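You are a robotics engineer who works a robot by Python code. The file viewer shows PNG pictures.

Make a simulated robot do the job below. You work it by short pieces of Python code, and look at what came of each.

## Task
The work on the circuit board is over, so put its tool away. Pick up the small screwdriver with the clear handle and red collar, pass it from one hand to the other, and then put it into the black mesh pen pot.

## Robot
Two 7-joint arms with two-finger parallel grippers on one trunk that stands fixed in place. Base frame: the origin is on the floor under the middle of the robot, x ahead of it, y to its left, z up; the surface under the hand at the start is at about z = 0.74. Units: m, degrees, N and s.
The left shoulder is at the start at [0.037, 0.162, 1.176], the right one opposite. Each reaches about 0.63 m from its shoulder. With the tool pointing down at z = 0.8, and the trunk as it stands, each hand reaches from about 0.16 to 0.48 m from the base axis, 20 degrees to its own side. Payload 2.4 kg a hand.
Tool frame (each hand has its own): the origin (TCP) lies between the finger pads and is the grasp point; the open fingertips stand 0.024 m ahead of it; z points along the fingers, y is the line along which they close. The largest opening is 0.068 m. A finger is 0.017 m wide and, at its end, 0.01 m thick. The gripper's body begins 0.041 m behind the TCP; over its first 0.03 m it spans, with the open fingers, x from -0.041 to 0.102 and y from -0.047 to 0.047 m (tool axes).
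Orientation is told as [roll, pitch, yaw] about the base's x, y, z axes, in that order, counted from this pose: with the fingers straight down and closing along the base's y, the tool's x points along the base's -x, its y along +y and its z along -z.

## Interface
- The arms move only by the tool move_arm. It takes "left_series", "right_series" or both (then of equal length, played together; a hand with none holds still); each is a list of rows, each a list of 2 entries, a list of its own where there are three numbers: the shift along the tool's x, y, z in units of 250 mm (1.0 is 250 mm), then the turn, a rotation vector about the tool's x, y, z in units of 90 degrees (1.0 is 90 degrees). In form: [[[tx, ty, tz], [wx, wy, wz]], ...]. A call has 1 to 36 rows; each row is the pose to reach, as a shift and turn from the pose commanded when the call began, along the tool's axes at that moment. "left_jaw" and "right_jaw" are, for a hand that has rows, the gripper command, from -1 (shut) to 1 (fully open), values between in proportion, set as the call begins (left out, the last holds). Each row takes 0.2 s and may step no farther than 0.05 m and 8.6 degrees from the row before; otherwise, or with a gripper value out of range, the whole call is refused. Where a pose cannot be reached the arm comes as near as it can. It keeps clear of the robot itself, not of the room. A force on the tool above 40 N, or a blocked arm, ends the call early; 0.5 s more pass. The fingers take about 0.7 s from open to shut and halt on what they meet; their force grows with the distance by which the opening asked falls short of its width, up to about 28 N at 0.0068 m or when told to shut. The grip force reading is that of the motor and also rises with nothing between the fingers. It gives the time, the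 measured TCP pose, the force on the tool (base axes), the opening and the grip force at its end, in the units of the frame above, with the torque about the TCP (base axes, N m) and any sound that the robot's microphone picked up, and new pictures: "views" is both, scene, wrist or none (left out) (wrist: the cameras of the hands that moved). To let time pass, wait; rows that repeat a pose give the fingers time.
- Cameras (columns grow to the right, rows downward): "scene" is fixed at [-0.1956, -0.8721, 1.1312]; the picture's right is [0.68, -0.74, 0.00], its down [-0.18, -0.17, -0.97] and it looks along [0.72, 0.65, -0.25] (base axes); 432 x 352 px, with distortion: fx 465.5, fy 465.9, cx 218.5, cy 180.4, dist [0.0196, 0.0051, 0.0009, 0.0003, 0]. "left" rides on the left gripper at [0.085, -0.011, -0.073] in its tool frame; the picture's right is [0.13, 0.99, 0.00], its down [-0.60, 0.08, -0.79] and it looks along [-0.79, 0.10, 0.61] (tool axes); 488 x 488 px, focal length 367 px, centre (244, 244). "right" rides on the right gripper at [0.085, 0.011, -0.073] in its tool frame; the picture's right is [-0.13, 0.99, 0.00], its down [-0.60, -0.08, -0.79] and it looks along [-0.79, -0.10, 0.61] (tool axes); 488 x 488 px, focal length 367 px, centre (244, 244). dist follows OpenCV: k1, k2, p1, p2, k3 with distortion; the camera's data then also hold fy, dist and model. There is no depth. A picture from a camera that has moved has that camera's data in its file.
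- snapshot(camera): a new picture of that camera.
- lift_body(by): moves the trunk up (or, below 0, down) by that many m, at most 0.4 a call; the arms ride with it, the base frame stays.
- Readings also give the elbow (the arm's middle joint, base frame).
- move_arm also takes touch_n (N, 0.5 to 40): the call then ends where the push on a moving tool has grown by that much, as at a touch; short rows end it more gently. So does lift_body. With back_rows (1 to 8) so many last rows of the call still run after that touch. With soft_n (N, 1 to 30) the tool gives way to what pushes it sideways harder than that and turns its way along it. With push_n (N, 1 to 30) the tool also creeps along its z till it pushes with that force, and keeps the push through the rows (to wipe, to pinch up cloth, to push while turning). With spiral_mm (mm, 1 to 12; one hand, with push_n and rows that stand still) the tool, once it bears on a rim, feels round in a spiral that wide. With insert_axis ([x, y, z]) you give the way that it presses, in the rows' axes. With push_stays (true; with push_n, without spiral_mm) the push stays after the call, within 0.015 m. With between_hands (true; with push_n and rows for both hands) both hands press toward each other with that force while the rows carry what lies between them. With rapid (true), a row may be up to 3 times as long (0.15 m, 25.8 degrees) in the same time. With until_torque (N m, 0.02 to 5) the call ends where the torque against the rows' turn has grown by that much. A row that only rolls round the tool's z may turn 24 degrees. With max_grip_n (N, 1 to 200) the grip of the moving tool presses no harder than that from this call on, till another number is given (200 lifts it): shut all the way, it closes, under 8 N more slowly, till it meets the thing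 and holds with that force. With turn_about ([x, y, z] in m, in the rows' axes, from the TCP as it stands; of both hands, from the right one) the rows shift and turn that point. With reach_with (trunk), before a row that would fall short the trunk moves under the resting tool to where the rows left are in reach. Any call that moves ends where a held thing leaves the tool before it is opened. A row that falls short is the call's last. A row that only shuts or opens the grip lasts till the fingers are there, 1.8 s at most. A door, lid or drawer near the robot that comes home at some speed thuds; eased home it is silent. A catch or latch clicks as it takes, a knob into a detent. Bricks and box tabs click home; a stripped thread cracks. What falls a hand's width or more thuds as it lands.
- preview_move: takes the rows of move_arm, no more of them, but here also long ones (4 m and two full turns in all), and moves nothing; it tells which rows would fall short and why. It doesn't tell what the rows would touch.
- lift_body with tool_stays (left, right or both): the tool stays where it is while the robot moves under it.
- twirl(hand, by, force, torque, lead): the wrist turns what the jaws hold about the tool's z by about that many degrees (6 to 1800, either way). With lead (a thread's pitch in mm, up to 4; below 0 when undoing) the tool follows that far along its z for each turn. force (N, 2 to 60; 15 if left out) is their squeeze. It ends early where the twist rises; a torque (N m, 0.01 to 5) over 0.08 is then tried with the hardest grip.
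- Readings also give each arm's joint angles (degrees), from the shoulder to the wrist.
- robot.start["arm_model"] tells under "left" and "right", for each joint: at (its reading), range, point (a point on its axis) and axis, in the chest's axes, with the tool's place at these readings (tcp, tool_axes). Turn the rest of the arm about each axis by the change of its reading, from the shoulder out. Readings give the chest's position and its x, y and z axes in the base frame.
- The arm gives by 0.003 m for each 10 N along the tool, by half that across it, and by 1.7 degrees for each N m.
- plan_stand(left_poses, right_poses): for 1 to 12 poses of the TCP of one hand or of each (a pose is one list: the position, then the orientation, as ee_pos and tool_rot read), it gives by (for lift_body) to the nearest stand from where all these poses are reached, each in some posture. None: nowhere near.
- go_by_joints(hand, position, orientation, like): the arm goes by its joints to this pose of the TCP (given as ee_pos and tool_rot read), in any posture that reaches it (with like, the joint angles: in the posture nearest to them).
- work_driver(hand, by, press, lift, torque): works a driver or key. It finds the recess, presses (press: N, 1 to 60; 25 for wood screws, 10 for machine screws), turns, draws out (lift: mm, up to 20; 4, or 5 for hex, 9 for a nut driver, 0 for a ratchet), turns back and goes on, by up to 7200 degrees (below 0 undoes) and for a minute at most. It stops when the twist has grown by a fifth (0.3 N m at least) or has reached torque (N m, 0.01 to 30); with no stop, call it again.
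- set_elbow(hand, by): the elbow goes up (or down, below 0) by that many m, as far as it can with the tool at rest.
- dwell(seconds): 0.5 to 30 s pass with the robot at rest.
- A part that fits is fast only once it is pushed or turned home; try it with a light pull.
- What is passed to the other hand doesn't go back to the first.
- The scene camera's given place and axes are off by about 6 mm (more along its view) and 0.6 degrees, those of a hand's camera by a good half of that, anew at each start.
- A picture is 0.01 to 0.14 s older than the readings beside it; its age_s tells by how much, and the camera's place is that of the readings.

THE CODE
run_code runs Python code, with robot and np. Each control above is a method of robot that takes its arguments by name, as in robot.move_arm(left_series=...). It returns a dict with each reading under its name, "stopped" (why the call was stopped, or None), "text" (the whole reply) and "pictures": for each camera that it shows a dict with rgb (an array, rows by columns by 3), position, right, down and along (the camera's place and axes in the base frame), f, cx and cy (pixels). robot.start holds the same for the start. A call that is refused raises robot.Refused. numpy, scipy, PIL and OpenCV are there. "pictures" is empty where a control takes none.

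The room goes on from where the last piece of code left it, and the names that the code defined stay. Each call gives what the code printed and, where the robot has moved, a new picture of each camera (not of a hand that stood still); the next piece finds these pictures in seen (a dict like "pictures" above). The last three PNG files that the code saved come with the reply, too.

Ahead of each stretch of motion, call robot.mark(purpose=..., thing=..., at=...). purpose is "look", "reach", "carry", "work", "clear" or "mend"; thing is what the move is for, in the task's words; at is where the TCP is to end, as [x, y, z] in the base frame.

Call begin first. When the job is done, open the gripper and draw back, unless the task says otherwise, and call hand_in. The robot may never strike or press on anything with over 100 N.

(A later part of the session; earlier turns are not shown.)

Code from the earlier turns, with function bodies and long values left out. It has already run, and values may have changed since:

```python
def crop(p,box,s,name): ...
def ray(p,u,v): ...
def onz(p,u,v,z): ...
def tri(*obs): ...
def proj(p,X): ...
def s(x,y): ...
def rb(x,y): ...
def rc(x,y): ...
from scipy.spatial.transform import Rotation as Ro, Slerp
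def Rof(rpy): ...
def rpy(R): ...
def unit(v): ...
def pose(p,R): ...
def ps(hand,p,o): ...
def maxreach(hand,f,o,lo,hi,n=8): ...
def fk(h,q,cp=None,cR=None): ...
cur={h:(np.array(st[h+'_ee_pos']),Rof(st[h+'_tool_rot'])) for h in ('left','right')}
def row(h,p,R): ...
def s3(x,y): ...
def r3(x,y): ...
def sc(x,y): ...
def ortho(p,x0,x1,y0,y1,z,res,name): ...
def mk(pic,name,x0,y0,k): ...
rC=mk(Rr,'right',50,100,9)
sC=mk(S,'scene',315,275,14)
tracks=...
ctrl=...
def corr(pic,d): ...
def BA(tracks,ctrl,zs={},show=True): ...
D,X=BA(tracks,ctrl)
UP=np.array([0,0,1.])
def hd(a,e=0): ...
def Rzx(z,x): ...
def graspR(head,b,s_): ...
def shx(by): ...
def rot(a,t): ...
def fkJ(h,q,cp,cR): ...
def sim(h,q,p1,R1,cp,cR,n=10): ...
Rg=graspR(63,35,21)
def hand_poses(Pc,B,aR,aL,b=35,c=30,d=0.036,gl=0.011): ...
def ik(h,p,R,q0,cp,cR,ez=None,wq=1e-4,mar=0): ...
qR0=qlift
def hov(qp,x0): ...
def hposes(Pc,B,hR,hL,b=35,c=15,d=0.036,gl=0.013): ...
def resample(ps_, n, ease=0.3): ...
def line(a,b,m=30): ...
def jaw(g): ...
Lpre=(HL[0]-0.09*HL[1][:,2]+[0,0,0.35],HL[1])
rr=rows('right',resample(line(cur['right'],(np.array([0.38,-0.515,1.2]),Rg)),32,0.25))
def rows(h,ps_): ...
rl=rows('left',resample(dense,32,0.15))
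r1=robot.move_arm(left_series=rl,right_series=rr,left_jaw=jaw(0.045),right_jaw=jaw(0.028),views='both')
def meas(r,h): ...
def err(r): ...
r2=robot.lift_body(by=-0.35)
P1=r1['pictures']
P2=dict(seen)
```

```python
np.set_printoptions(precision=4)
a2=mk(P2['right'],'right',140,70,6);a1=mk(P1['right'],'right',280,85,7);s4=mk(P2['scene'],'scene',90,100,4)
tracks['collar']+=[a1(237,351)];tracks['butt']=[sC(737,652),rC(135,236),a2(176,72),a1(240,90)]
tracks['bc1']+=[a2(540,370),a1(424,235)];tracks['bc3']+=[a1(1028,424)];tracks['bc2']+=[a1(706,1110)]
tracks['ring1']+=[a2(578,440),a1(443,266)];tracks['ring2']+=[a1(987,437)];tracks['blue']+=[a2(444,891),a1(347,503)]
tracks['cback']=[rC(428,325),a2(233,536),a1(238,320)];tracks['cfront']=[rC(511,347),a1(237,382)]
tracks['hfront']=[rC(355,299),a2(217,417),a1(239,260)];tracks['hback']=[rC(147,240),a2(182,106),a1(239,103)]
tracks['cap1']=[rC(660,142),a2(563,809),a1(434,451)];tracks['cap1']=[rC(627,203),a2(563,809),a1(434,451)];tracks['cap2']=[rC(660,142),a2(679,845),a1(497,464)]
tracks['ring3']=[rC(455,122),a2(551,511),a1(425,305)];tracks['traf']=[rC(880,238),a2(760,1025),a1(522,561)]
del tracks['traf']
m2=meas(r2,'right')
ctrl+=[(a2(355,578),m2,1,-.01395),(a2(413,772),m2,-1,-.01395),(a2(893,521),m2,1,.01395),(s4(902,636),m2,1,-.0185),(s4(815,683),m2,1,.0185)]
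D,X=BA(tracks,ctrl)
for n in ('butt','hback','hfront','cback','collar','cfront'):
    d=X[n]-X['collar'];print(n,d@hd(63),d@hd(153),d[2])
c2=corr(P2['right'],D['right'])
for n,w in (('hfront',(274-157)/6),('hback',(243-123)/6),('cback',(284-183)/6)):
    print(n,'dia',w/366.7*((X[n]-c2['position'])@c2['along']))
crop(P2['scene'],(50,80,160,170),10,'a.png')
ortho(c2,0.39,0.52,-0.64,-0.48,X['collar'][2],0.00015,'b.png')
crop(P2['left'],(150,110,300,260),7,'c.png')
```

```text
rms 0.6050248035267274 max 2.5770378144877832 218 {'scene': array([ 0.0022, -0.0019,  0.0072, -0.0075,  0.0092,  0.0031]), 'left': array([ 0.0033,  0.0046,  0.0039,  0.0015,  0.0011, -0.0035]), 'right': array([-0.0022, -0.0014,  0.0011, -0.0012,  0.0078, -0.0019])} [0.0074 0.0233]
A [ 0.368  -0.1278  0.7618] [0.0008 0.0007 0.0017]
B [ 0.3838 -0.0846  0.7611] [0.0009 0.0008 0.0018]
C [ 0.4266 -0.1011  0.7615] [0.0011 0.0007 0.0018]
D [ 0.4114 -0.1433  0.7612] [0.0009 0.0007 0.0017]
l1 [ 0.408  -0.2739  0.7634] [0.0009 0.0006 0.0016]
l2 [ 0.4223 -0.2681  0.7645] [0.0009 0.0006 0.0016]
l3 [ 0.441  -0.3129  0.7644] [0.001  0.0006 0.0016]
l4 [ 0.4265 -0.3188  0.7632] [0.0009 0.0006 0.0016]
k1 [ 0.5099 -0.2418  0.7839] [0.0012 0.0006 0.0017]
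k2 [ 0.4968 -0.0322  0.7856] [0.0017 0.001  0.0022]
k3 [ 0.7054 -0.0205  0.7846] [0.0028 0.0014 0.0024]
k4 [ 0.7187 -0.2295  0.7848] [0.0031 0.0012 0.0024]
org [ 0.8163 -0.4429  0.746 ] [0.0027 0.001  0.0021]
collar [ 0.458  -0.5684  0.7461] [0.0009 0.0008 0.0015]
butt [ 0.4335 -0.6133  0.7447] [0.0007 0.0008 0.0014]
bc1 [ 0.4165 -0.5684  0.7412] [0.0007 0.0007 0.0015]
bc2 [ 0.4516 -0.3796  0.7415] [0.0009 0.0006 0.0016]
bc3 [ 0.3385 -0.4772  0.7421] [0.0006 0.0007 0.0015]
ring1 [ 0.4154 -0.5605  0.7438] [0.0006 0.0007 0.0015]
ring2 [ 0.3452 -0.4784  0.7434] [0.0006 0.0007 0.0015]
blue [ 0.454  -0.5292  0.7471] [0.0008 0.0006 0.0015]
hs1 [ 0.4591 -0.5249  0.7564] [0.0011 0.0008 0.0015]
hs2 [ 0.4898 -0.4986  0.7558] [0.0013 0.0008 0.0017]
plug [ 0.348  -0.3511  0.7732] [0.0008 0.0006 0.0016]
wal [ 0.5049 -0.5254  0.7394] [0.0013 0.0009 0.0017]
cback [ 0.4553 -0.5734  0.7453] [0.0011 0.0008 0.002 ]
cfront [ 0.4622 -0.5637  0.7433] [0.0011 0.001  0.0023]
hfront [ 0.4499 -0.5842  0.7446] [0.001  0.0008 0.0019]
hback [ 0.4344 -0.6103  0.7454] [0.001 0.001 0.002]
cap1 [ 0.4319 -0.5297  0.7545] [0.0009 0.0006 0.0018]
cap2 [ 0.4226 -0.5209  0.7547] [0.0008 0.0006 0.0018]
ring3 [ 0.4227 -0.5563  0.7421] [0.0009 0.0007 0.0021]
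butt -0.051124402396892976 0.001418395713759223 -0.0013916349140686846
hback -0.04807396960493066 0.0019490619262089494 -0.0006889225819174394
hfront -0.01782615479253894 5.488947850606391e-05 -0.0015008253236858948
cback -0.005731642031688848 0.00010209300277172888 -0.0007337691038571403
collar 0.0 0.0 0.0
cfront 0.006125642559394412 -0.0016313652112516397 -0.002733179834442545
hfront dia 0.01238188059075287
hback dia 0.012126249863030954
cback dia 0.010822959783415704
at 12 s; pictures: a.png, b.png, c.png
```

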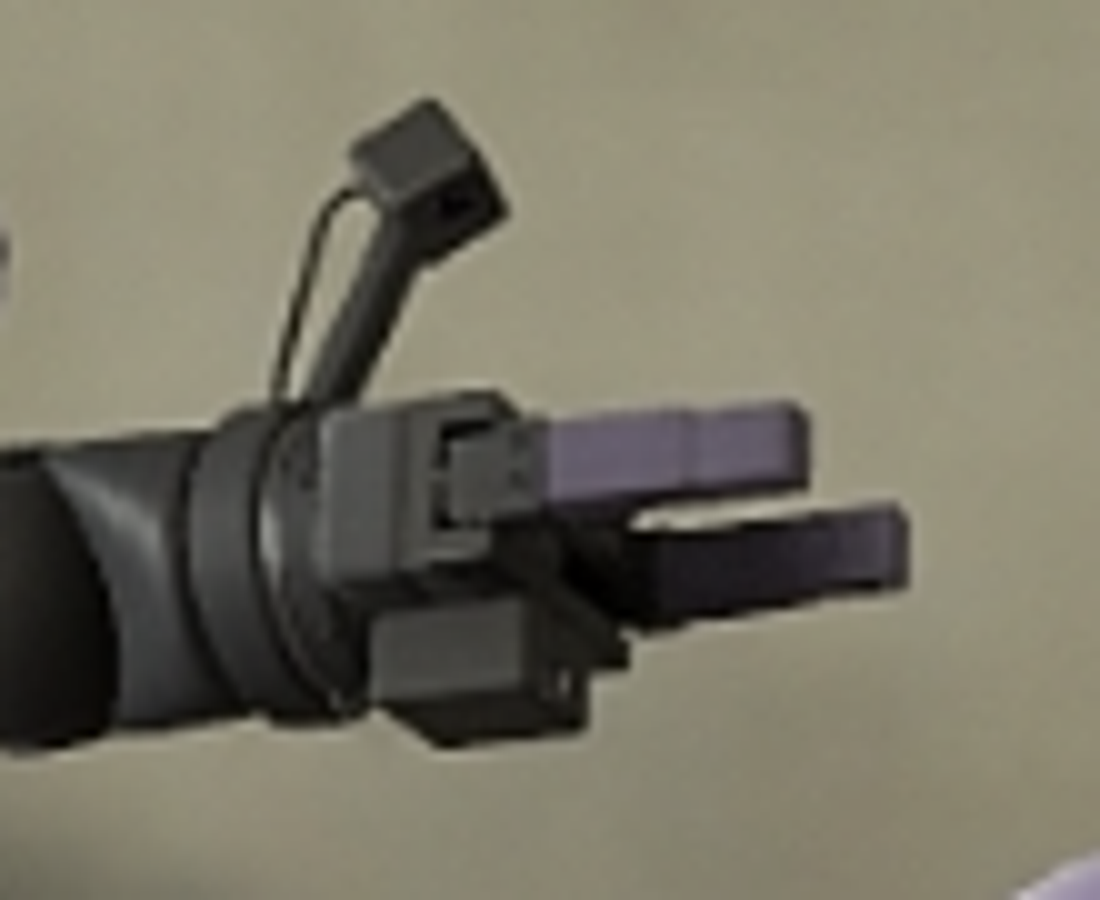

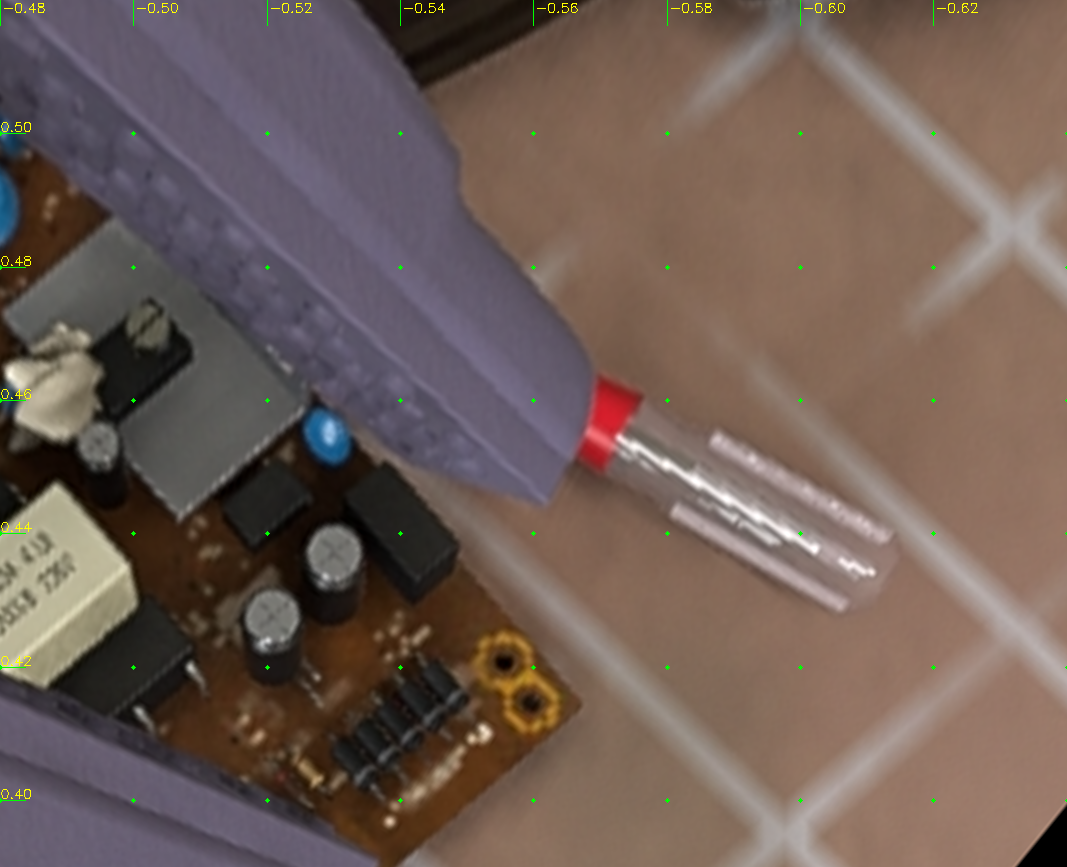

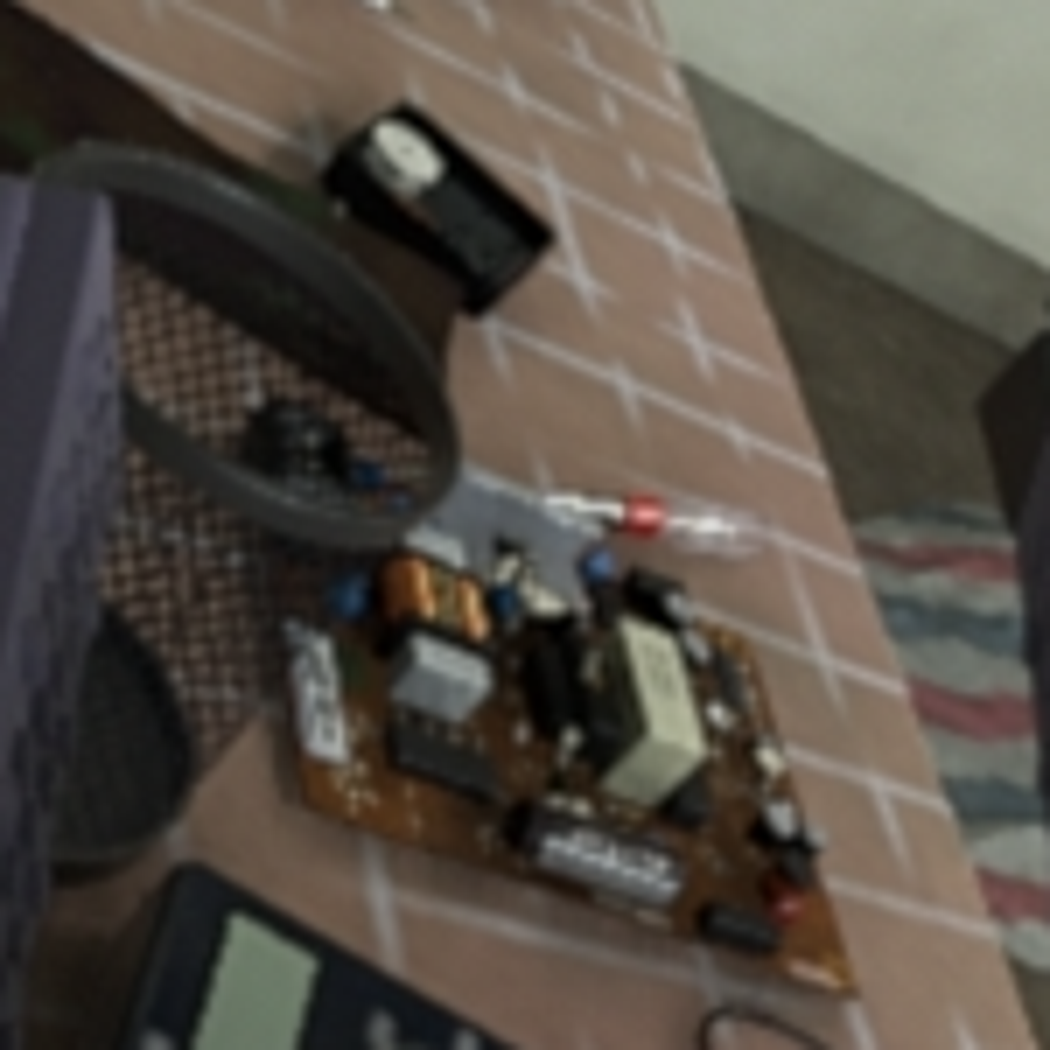

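```python
def cray(o): return ray(corr(o[1],D[o[0]]),*o[2:])
def plane(o1,o2):
    c,d1=cray(o1);_,d2=cray(o2);return c,unit(np.cross(d1,d2))
l7=mk(P2['left'],'left',150,110,7)
pl=[plane(sC(165,165),sC(737,652)),plane(rC(850,456),rC(142,240)),plane(a1(240,495),a1(239,103)),plane(a2(238,590),a2(182,106)),plane(l7(555,501),l7(755,533))]
ax=np.linalg.svd(np.array([n for c,n in pl]))[2][2];ax*=np.sign(ax[0]);print(ax,np.degrees(np.arctan2(ax[1],ax[0])),np.degrees(np.arcsin(ax[2])),[round(n@ax,3) for c,n in pl],[round(n@(X['collar']-c),4) for c,n in pl])
cp1=np.array(r2['chest position']);cR1=np.array(r2['chest axes']).T
C0=np.array([0.4580,-0.5687,0.745]);G=np.array([-0.0055,0,0.0215])
off=np.array([0.011,0.002,-0.003])
for head,b in ((60.5,40),(66,35),(66,40),(66,43)):
    for s_ in (12,14,16,18,20,22):
        R=graspR(head,b,s_);p=C0-R@G
        t=robot.preview_move(right_series=[row('right',p+0.02*UP+hd(133)*0.008,R),row('right',p,R)])['text']
        W=p-off-R[:,2]*0.166
        print(head,b,s_,np.linalg.norm(W-fkJ('right',qR0,cp1,cR1)[2][1]).round(4),t[:150])
```

```text
[ 0.5008  0.8654 -0.0161] 59.94222624698419 -0.9213609142778972 [np.float64(0.008), np.float64(0.002), np.float64(-0.002), np.float64(0.003), np.float64(-0.011)] [np.float64(-0.0003), np.float64(0.0001), np.float64(0.0002), np.float64(-0.0003), np.float64(0.0029)]
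60.5 40 12 0.4812 right hand would fall short: row 1, 2 (row 1: the arm is stretched; short by 0.022 m and 2.0 degrees; no clear posture reaches the last pose from here
60.5 40 14 0.4761 right hand would fall short: row 1, 2 (row 1: the arm is stretched; short by 0.019 m and 2.0 degrees; no clear posture reaches the last pose from here
60.5 40 16 0.4711 right hand would fall short: row 1, 2 (row 1: the arm is stretched; short by 0.011 m and 1.0 degrees; no clear posture reaches the last pose from here
60.5 40 18 0.4661 right hand would fall short: row 1, 2 (row 1: the arm is stretched; short by 0.005 m and 0.0 degrees; no clear posture reaches the last pose from here
60.5 40 20 0.4611 every row is in reach
60.5 40 22 0.4561 every row is in reach
66 35 12 0.4739 right hand would fall short: row 1, 2 (row 1: the arm is stretched; short by 0.017 m and 1.0 degrees; no clear posture reaches the last pose from here
66 35 14 0.4687 right hand would fall short: row 1, 2 (row 1: the arm is stretched; short by 0.009 m and 1.0 degrees; no clear posture reaches the last pose from here
66 35 16 0.4635 right hand would fall short: row 2 (row 2: the arm is stretched; short by 0.021 m and 0.0 degrees; no clear posture reaches the last pose from here; i
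66 35 18 0.4582 every row is in reach
66 35 20 0.4531 every row is in reach
66 35 22 0.4479 every row is in reach
66 40 12 0.4709 right hand would fall short: row 1, 2 (row 1: the arm is stretched; short by 0.011 m and 1.0 degrees; no clear posture reaches the last pose from here
66 40 14 0.466 right hand would fall short: row 1, 2 (row 1: the arm is stretched; short by 0.005 m and 0.0 degrees; no clear posture reaches the last pose from here
66 40 16 0.461 every row is in reach
66 40 18 0.4561 every row is in reach
66 40 20 0.4512 every row is in reach
66 40 22 0.4464 every row is in reach
66 43 12 0.4695 right hand would fall short: row 1, 2 (row 1: the arm is stretched; short by 0.009 m and 1.0 degrees; no clear posture reaches the last pose from here
66 43 14 0.4648 right hand would fall short: row 1, 2 (row 1: the arm is stretched; short by 0.005 m and 0.0 degrees; no clear posture reaches the last pose from here
66 43 16 0.46 every row is in reach
66 43 18 0.4553 every row is in reach
66 43 20 0.4506 every row is in reach
66 43 22 0.446 every row is in reach
at 12 s; pictures: scene
```

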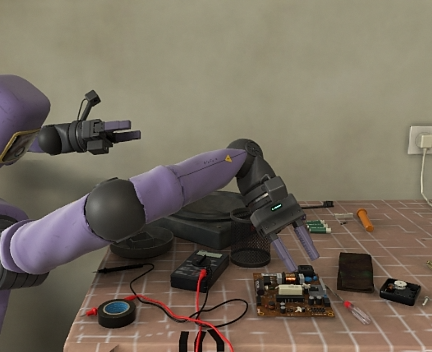

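```python
HEAD,BB,SS=65,40,18
Rg=graspR(HEAD,BB,SS);wv=np.sin(np.radians(SS))*hd(HEAD+90)+np.cos(np.radians(SS))*UP
pg=C0-Rg@G
cur['right']=meas(r2,'right');cur['left']=meas(r2,'left')
def bez(a,mid,b,m=40):
    ls=line(a,b,m);return [((1-t)**2*a[0]+2*t*(1-t)*np.array(mid)+t*t*b[0],l[1]) for t,l in zip(np.linspace(0,1,m),ls)]
pre=(pg+0.018*wv,Rg)
rr=rows('right',resample(bez(cur['right'],pg+0.06*wv+0.004*hd(133),pre),10,0.45))
t=robot.preview_move(right_series=rr)['text'];print(t)
if t.startswith('every'):
    robot.mark(purpose='reach',thing='small screwdriver',at=[float(a) for a in pg])
    r3_=robot.move_arm(right_series=rr,right_jaw=jaw(0.018));cur['right']=pre
    print(r3_['text']);err(r3_)
```

```text
right 10 rows, max step 0.0164 0.9
every row is in reach
clock: 14.8
left_ee_pos: [0.4083, -0.0643, 0.9829]
left_tool_rot: [105.8, 58.5, -134.0]
left_force: [0.0, -0.1, 0.0]
left_moment: [-0.01, 0.03, -0.01]
left_finger_gap: 0.045
left_finger_force: 0.1
left_joint angles: [141.0, 37.9, -86.3, 122.7, 25.7, -29.6, -56.2]
left_elbow: [0.2752, 0.2877, 0.9287]
right_ee_pos: [0.4497, -0.5535, 0.7793]
right_tool_rot: [-23.4, 37.5, 50.1]
right_force: [1.0, 0.1, -0.7]
right_moment: [0.01, 0.04, 0.01]
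right_finger_gap: 0.0179
right_finger_force: 0.1
right_joint angles: [-36.8, 131.6, 27.9, 36.6, 89.6, -74.7, -75.9]
right_elbow: [0.2557, -0.3315, 0.8938]
right joints allow a turn about the tool's z of: [250.0, -90.0]
trunk travel left (down, up): [-0.04, 0.81]
chest position: [0.0928, 0.0022, 0.8269]
chest axes: [[0.9372, -0.0008, -0.3489], [0.0, 1.0, -0.0024], [0.3489, 0.0022, 0.9372]]
left meas-cmd mm [-0.2  0.2 -1.2] [-0.1082  0.0318 -0.1853] meas-fk [11.2933  3.9826 -5.9094] ext 0.2672
right meas-cmd mm [-1.716   1.53   -1.8452] [-0.0677 -0.3719 -0.11  ] meas-fk [10.0734  3.4285 -4.6617] ext 0.4533
at 15 s; pictures: scene, right
```

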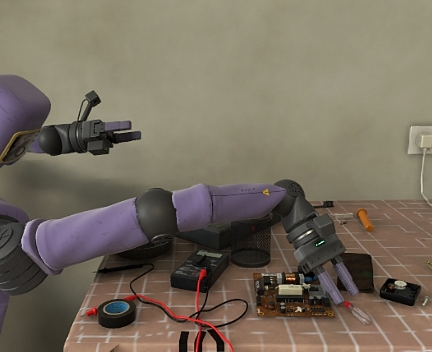

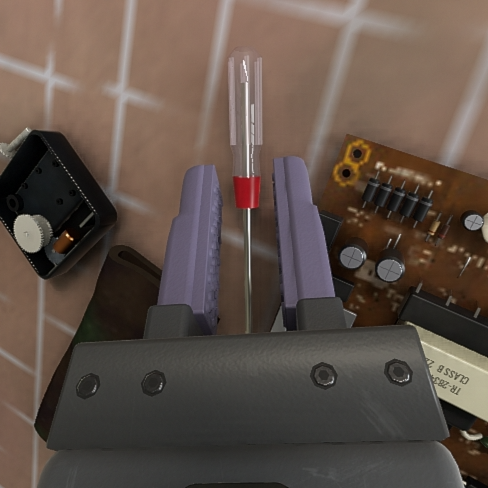

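```python
P3=dict(seen);m3=meas(r3_,'right')
crop(P3['right'],(170,30,420,300),5,'a.png')
crop(P3['scene'],(285,235,385,335),10,'b.png')
c3=corr(P3['right'],D['right'])
for n in ('cfront','collar','cback','hfront','hback','butt','bc1','ring1','ring3','cap1','cap2'):
    print(n,(proj(c3,X[n])+.5-[170,30])*5,m3[1].T@(X[n]-m3[0]))
```

```text
cfront [386.2652 868.6255] [-0.0221 -0.0035  0.0325]
collar [387.3469 795.3342] [-0.0154 -0.0027  0.0339]
cback [387.4157 720.6242] [-0.0114 -0.0022  0.0381]
hfront [380.598 560.724] [-0.0025 -0.0016  0.0463]
hback [373.5098 126.8247] [0.0217 0.0009 0.0644]
butt [367.7379  84.5121] [0.0235 0.0007 0.0669]
bc1 [878.9325 504.9703] [0.0027 0.0345 0.0397]
ring1 [941.5383 595.8617] [0.0001 0.0378 0.0324]
ring3 [877.0085 700.6304] [-0.0072  0.0338  0.0305]
cap1 [ 911.254  1121.5787] [-0.0205  0.0327  0.0027]
cap2 [1103.3798 1182.4705] [-0.0211  0.0442 -0.0029]
at 15 s; pictures: a.png, b.png
```

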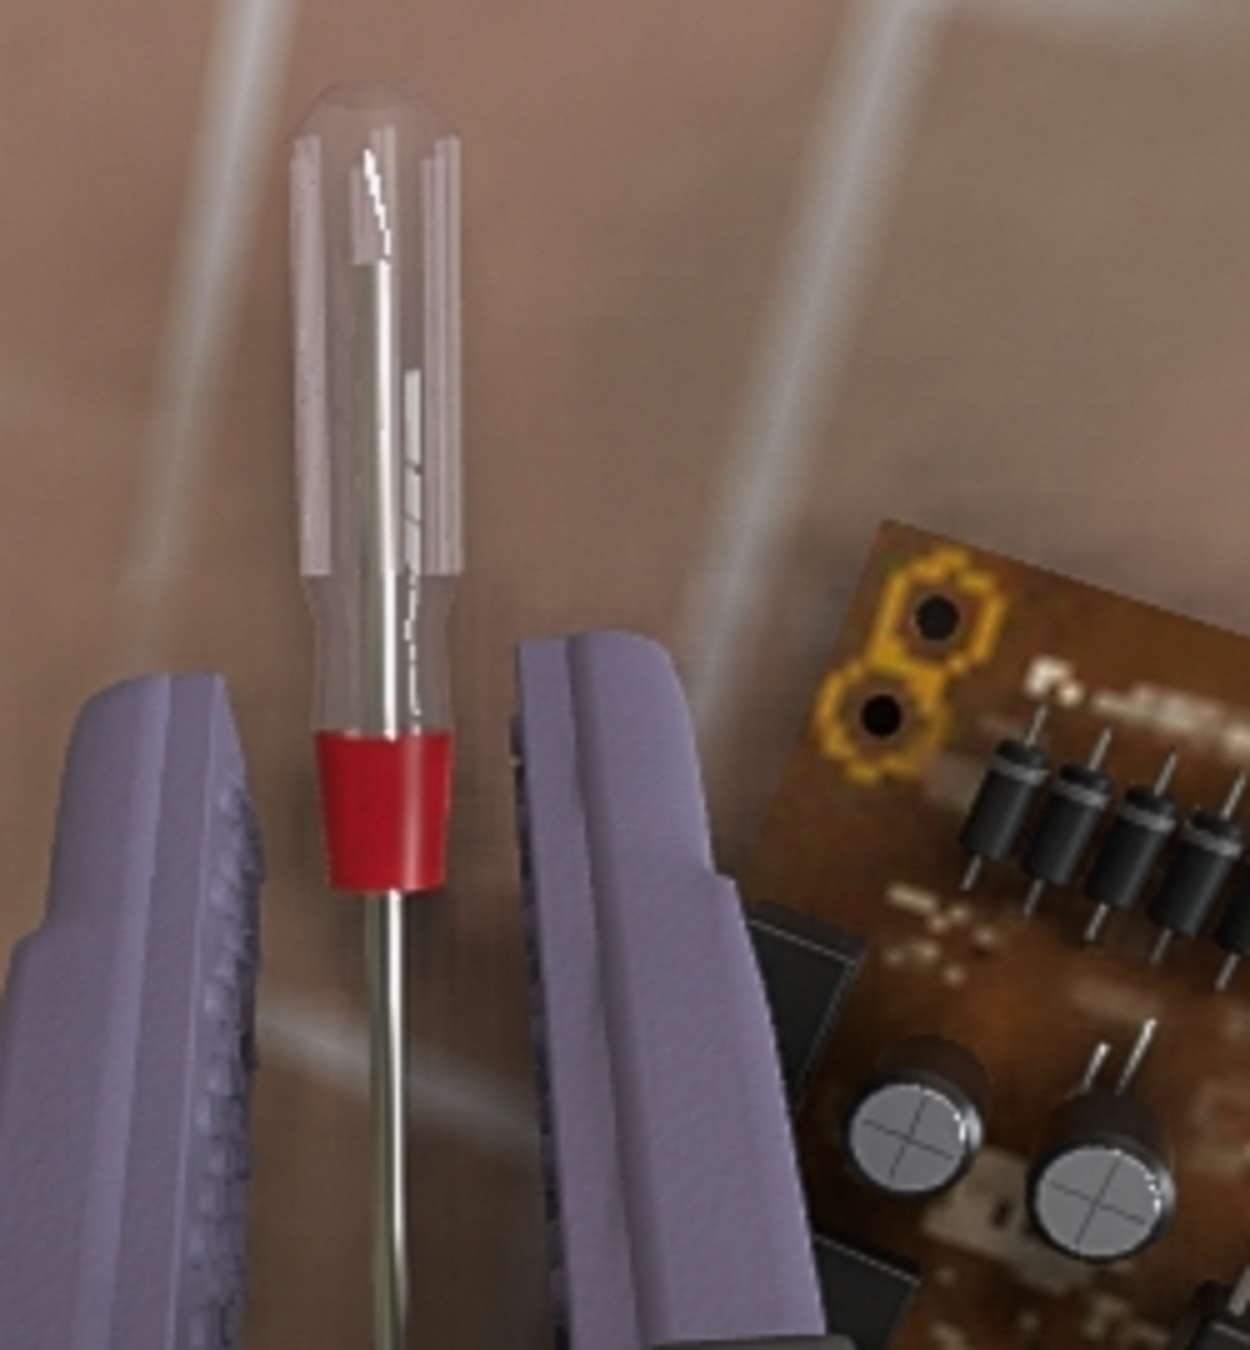

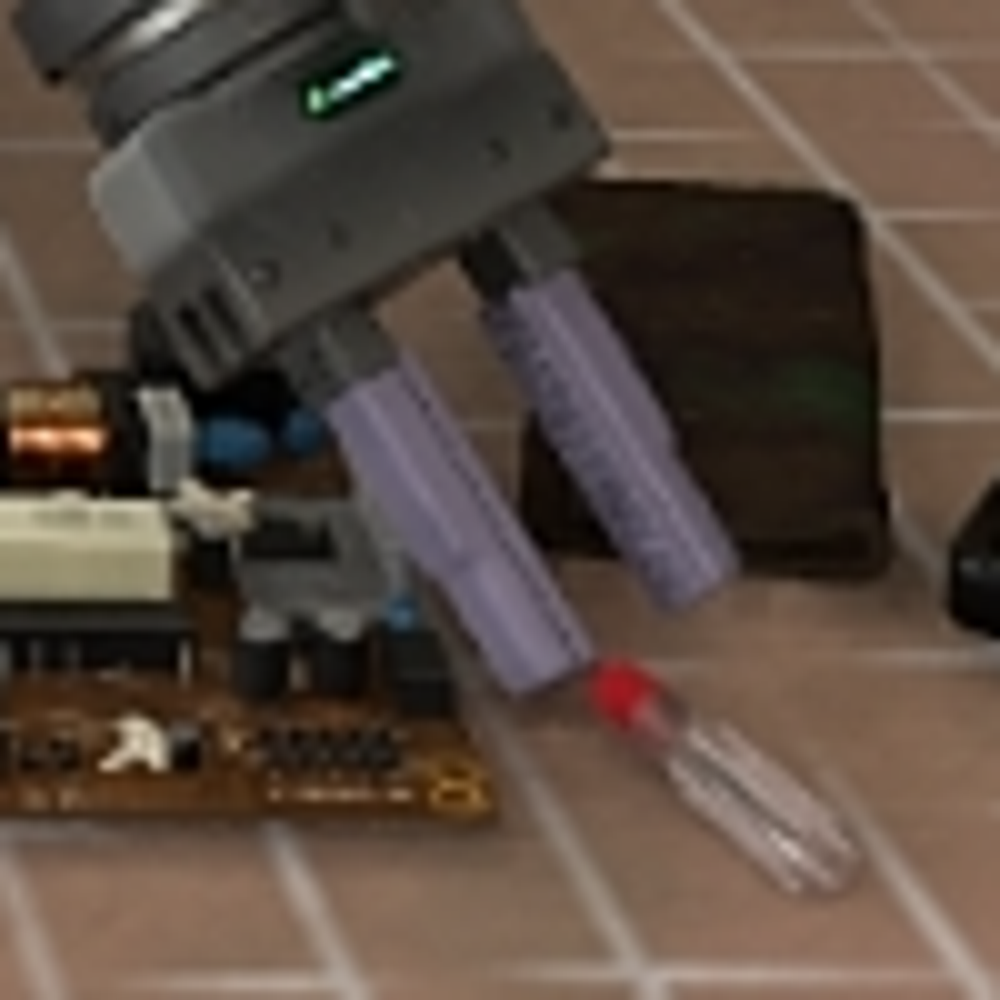

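```python
a3=mk(P3['right'],'right',170,30,5)
for n,p in dict(cfront=(386,888),cback=(384,732),hfront=(383,574),hback=(376,142),butt=(375,84),bc1=(885,519),ring1=(936,619),ring3=(881,715),cap1=(909,1138),cap2=(1098,1201),collar=(385,810)).items(): tracks[n].append(a3(*p))
ctrl+=[(a3(220,675),m3,1,-.00895),(a3(263,860),m3,-1,-.00895),(a3(517,641),m3,1,.00895)]
D,X=BA(tracks,ctrl,show=False);print(D)
for n in ('cfront','collar','cback','hfront','hback','butt','bc1','wal'): print(n,X[n],m3[1].T@(X[n]-m3[0]))
```

```text
{'scene': array([ 0.0023, -0.0007,  0.0077, -0.0068,  0.0093,  0.0019]), 'left': array([ 0.0033,  0.0038,  0.0042,  0.0008,  0.0007, -0.0044]), 'right': array([-0.0023, -0.0028,  0.0016, -0.0037,  0.0079, -0.0026])}
cfront [ 0.4623 -0.5632  0.744 ] [-0.022  -0.0037  0.0317]
collar [ 0.4585 -0.5684  0.7457] [-0.0158 -0.003   0.0342]
cback [ 0.4561 -0.574   0.744 ] [-0.0123 -0.0026  0.0394]
hfront [ 0.45   -0.5844  0.7441] [-0.0028 -0.0016  0.0467]
hback [ 0.4348 -0.6106  0.7444] [0.0211 0.0008 0.0652]
butt [ 0.4329 -0.6134  0.7451] [0.0242 0.0011 0.0668]
bc1 [ 0.4164 -0.5684  0.7413] [0.0028 0.0346 0.0397]
wal [ 0.5054 -0.5254  0.7391] [-0.0699 -0.0239  0.0071]
at 15 s; pictures: none, as the robot has not moved
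```

```python
dn=np.array([-np.sin(np.radians(BB)),0,np.cos(np.radians(BB))])
end=np.array([-0.0095,-0.0039,0.0153])
sh_=[end-0.013*dn+[0,0.0015,0],end-0.009*dn+[0,0.0003,0],end-0.005*dn,end-0.0025*dn,end-0.001*dn,end,end+0.001*dn,end+0.002*dn,end+0.003*dn,end+0.004*dn,end+0.005*dn]
rr=[[[float(a) for a in s_/0.25],[0,0,0]] for s_ in sh_]
t=robot.preview_move(right_series=rr)['text'];print(t)
if t.startswith('every'):
    robot.mark(purpose='reach',thing='small screwdriver',at=[float(a) for a in m3[0]+m3[1]@end])
    r4_=robot.move_arm(right_series=rr,touch_n=3)
    print(r4_['text']);m4=meas(r4_,'right');print('moved',m3[1].T@(m4[0]-m3[0]))
    for n in ('cfront','cback','hfront'): print(n,m4[1].T@(X[n]-m4[0]))
    print([(m4[0]+m4[1]@[-0.0075,y,0.024])[2] for y in (0.009,0.014,0.019)])
    P4=dict(scene=robot.snapshot(camera='scene')['pictures']['scene'],right=robot.snapshot(camera='right')['pictures']['right'])
    crop(P4['right'],(170,30,420,300),4,'a.png');crop(P4['scene'],(285,235,385,335),10,'b.png')
```

```text
every row is in reach
clock: 17.1
left_ee_pos: [0.4074, -0.0652, 0.9828]
left_tool_rot: [105.8, 58.5, -134.0]
left_force: [0.5, -0.1, 0.3]
left_moment: [-0.02, 0.0, -0.01]
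left_finger_gap: 0.045
left_finger_force: 0.1
left_joint angles: [141.4, 37.7, -86.6, 122.5, 25.6, -29.5, -55.9]
left_elbow: [0.2768, 0.2882, 0.9302]
right_ee_pos: [0.4552, -0.5595, 0.7681]
right_tool_rot: [-21.8, 37.6, 51.1]
right_force: [-0.5, 1.7, 2.2]
right_moment: [0.04, 0.08, -0.02]
right_finger_gap: 0.018
right_finger_force: 0.5
right_joint angles: [-55.2, 141.8, -5.0, 5.2, 139.8, -73.1, -93.7]
right_elbow: [0.2896, -0.3134, 0.845]
right joints allow a turn about the tool's z of: [260.0, -80.0]
trunk travel left (down, up): [-0.039, 0.81]
chest position: [0.093, 0.0024, 0.8267]
chest axes: [[0.9369, -0.0011, -0.3496], [0.0, 1.0, -0.0031], [0.3496, 0.0029, 0.9369]]
stopped in row 5 (right hand): the force on the tool changed by as much as was asked; the commanded pose now lies on the row's line, as far along as the tool got
moved [-0.006  -0.0036  0.012 ]
cfront [-0.016  -0.0006  0.0198]
cback [-0.0062  0.0004  0.0274]
hfront [0.0032 0.0014 0.0348]
[np.float64(0.7432207203495494), np.float64(0.741749565899641), np.float64(0.7402784114497326)]
at 17 s; pictures: scene, right, a.png, b.png
```

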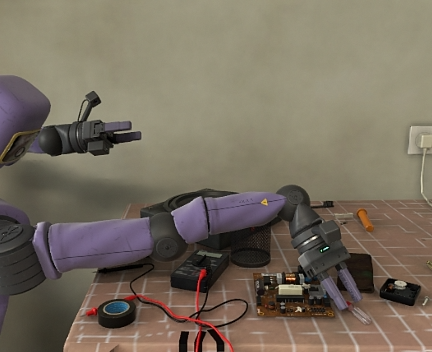

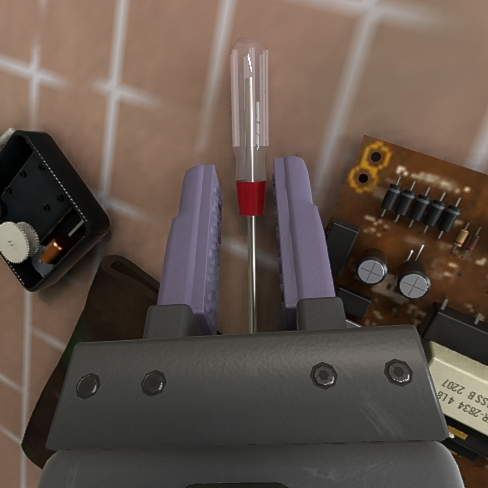

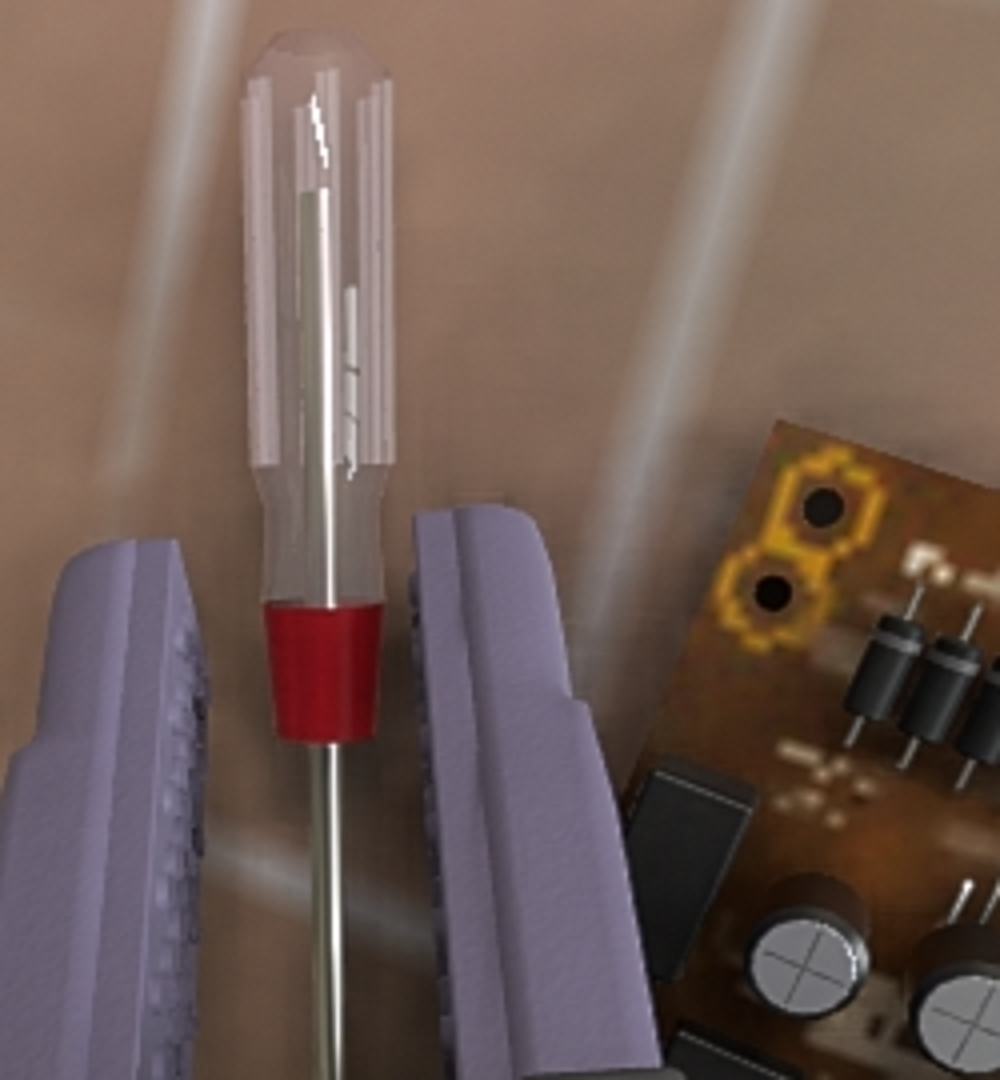

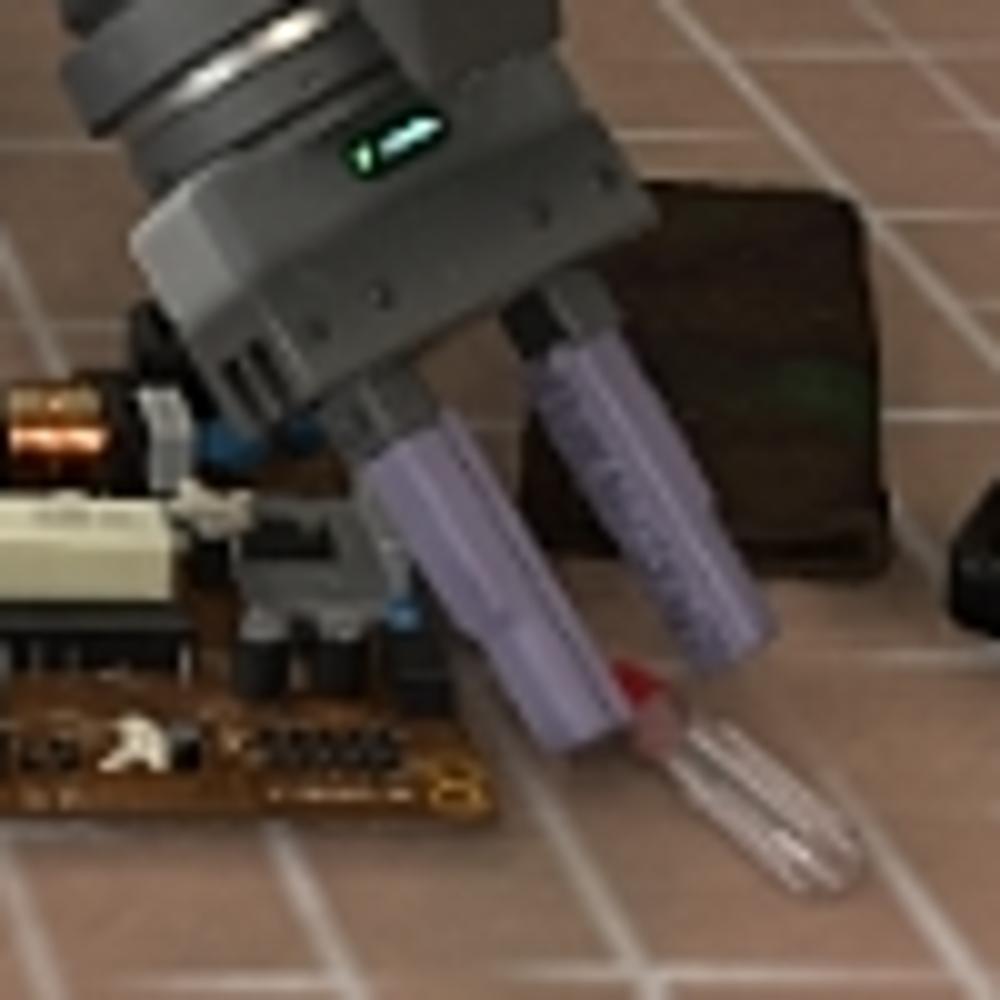

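```python
dv=Rg.T@np.array([0,0,-1.])
rr=[[[float(a) for a in dv*k/0.25],[0,0,0]] for k in (0.0007,0.0013,0.0017,0.002,0.002,0.002)]
robot.mark(purpose='reach',thing='small screwdriver',at=[float(a) for a in m4[0]-[0,0,0.002]])
r5=robot.move_arm(right_series=rr,right_jaw=-1,max_grip_n=15,views='both')
print(r5['text']);m5=meas(r5,'right');P5=r5['pictures']
print([(m5[0]+m5[1]@[-0.0075,r5['right_finger_gap']/2+y,0.024])[2] for y in (0,0.01)])
crop(P5['right'],(170,30,420,300),4,'a.png');crop(P5['scene'],(285,235,385,335),10,'b.png')
```

```text
clock: 19.3
left_ee_pos: [0.4075, -0.0651, 0.9828]
left_tool_rot: [105.8, 58.5, -134.0]
left_force: [0.6, 0.9, 0.5]
left_mean force: [-0.04, -0.04, 0.02]
left_moment: [-0.02, 0.0, 0.0]
left_finger_gap: 0.045
left_finger_force: 0.1
left_joint angles: [141.7, 37.8, -87.1, 122.6, 25.1, -29.4, -55.2]
left_elbow: [0.2769, 0.2872, 0.9277]
right_ee_pos: [0.4556, -0.5576, 0.7675]
right_tool_rot: [-22.6, 37.6, 50.4]
right_force: [-0.1, -0.5, 2.9]
right_mean force: [-1.0, -0.38, 2.9]
right_moment: [-0.12, -0.01, 0.01]
right_finger_gap: 0.0078
right_finger_force: 17.8
right_joint angles: [-46.6, 142.4, -8.4, 19.9, 135.7, -67.2, -87.4]
right_elbow: [0.285, -0.3132, 0.8726]
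right joints allow a turn about the tool's z of: [260.0, -80.0]
trunk travel left (down, up): [-0.039, 0.81]
chest position: [0.093, 0.0022, 0.8271]
chest axes: [[0.9371, -0.0009, -0.3492], [-0.0001, 1.0, -0.0028], [0.3492, 0.0027, 0.9371]]
[np.float64(0.7441816683268214), np.float64(0.7411369362854895)]
at 19 s; pictures: scene, right, a.png, b.png
```

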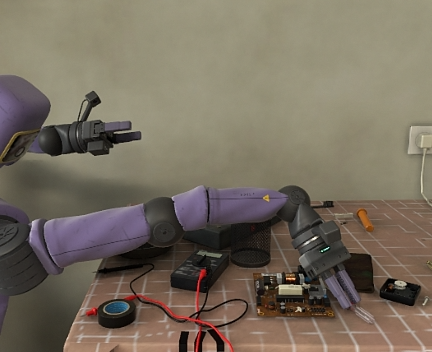

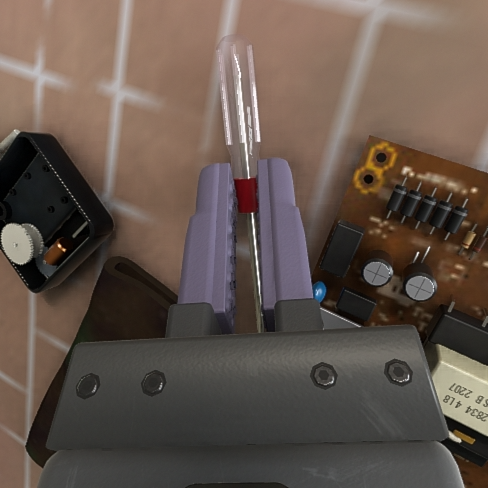

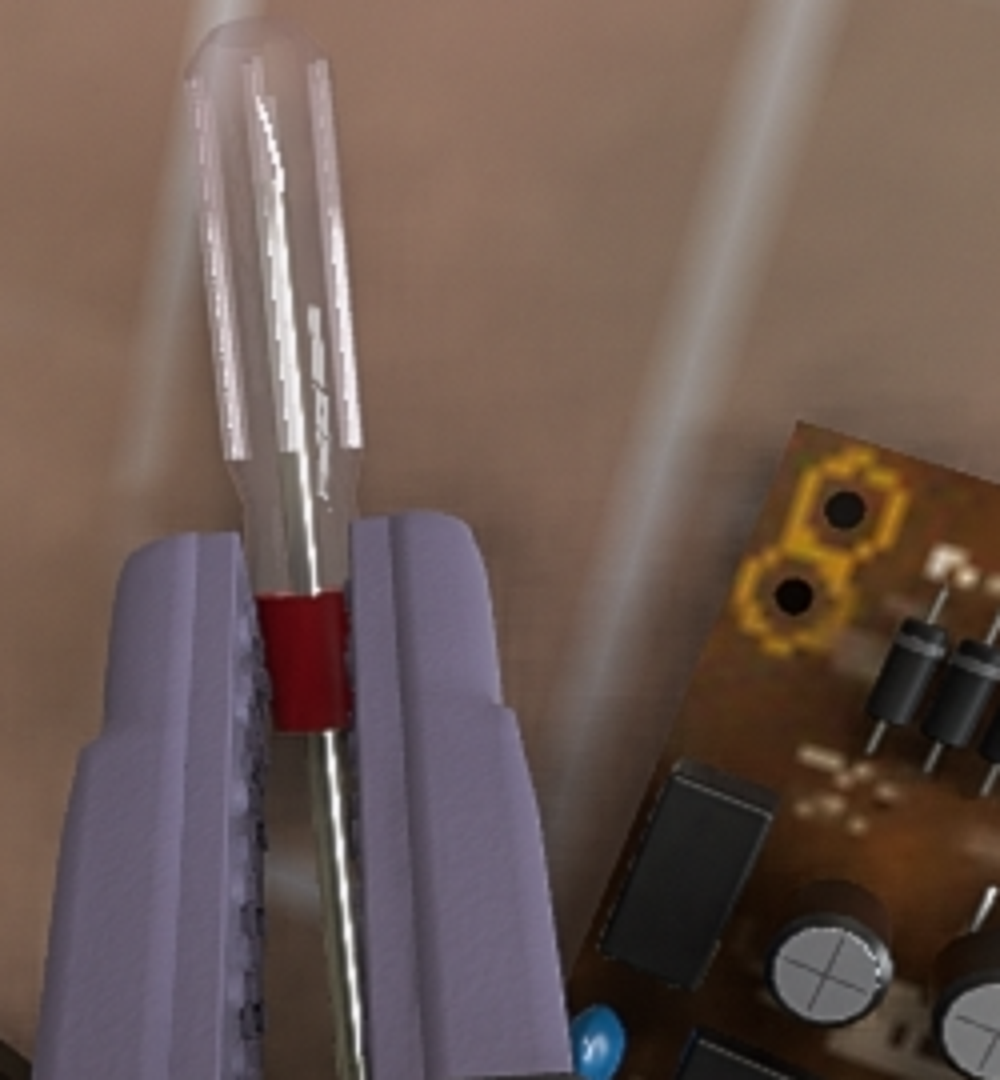

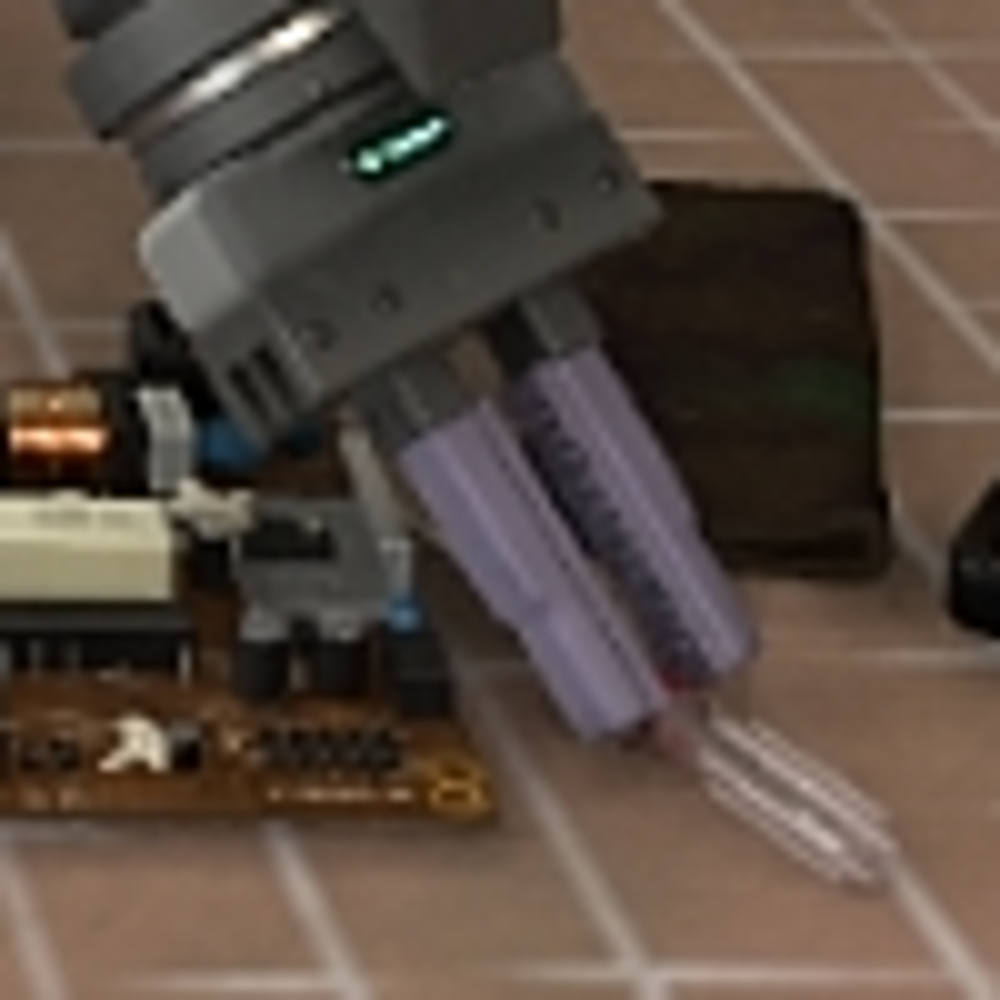

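```python
cur['right']=(m5[0]+[0,0,-0.001],Rg)
G=np.array([-0.008,0,0.0235]);Cg=cur['right'][0]+Rg@G
Rl=graspR(HEAD,BB,25);lift=(Cg+[0,0,0.03]-Rl@G,Rl)
rr=rows('right',resample(line(cur['right'],lift),7,0.5))
t=robot.preview_move(right_series=rr)['text'];print(t)
if t.startswith('every'):
    robot.mark(purpose='carry',thing='small screwdriver',at=[float(a) for a in lift[0]])
    r6=robot.move_arm(right_series=rr,views='both');cur['right']=lift
    print(r6['text']);err(r6);m6=meas(r6,'right');P6=r6['pictures']
    crop(P6['right'],(170,20,420,340),4,'a.png');crop(P6['scene'],(285,220,385,320),10,'b.png')
    P6['left']=robot.snapshot(camera='left')['pictures']['left'];crop(P6['left'],(170,120,300,250),8,'c.png')
```

```text
right 7 rows, max step 0.0066 1.6
every row is in reach
clock: 21.1
left_ee_pos: [0.4075, -0.0651, 0.9827]
left_tool_rot: [105.8, 58.5, -134.0]
left_force: [0.1, 0.1, 0.1]
left_moment: [0.02, 0.01, 0.02]
left_finger_gap: 0.045
left_finger_force: 0.0
left_joint angles: [141.7, 37.9, -87.0, 122.7, 25.1, -29.4, -55.2]
left_elbow: [0.2738, 0.2887, 0.9299]
right_ee_pos: [0.4522, -0.5583, 0.7941]
right_tool_rot: [-31.2, 35.2, 45.7]
right_force: [0.1, -0.5, 0.2]
right_moment: [0.01, -0.03, -0.03]
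right_finger_gap: 0.0078
right_finger_force: 17.6
right_joint angles: [-27.4, 139.2, -3.1, 43.5, 112.6, -60.6, -71.1]
right_elbow: [0.2541, -0.3194, 0.9206]
right joints allow a turn about the tool's z of: [250.0, -100.0]
trunk travel left (down, up): [-0.039, 0.81]
chest position: [0.0933, 0.0019, 0.8271]
chest axes: [[0.937, -0.0009, -0.3494], [0.0, 1.0, -0.0025], [0.3494, 0.0023, 0.937]]
left meas-cmd mm [-1.  -0.6 -1.4] [-0.1082  0.0318 -0.1853] meas-fk [10.1433  3.606  -6.4573] ext 0.2672
right meas-cmd mm [-1.0171 -1.8112 -1.3643] [ 0.3819 -0.2261  0.1503] meas-fk [ 9.1082  3.2059 -6.1943] ext 0.4468
at 21 s; pictures: scene, right, a.png, b.png, c.png
```

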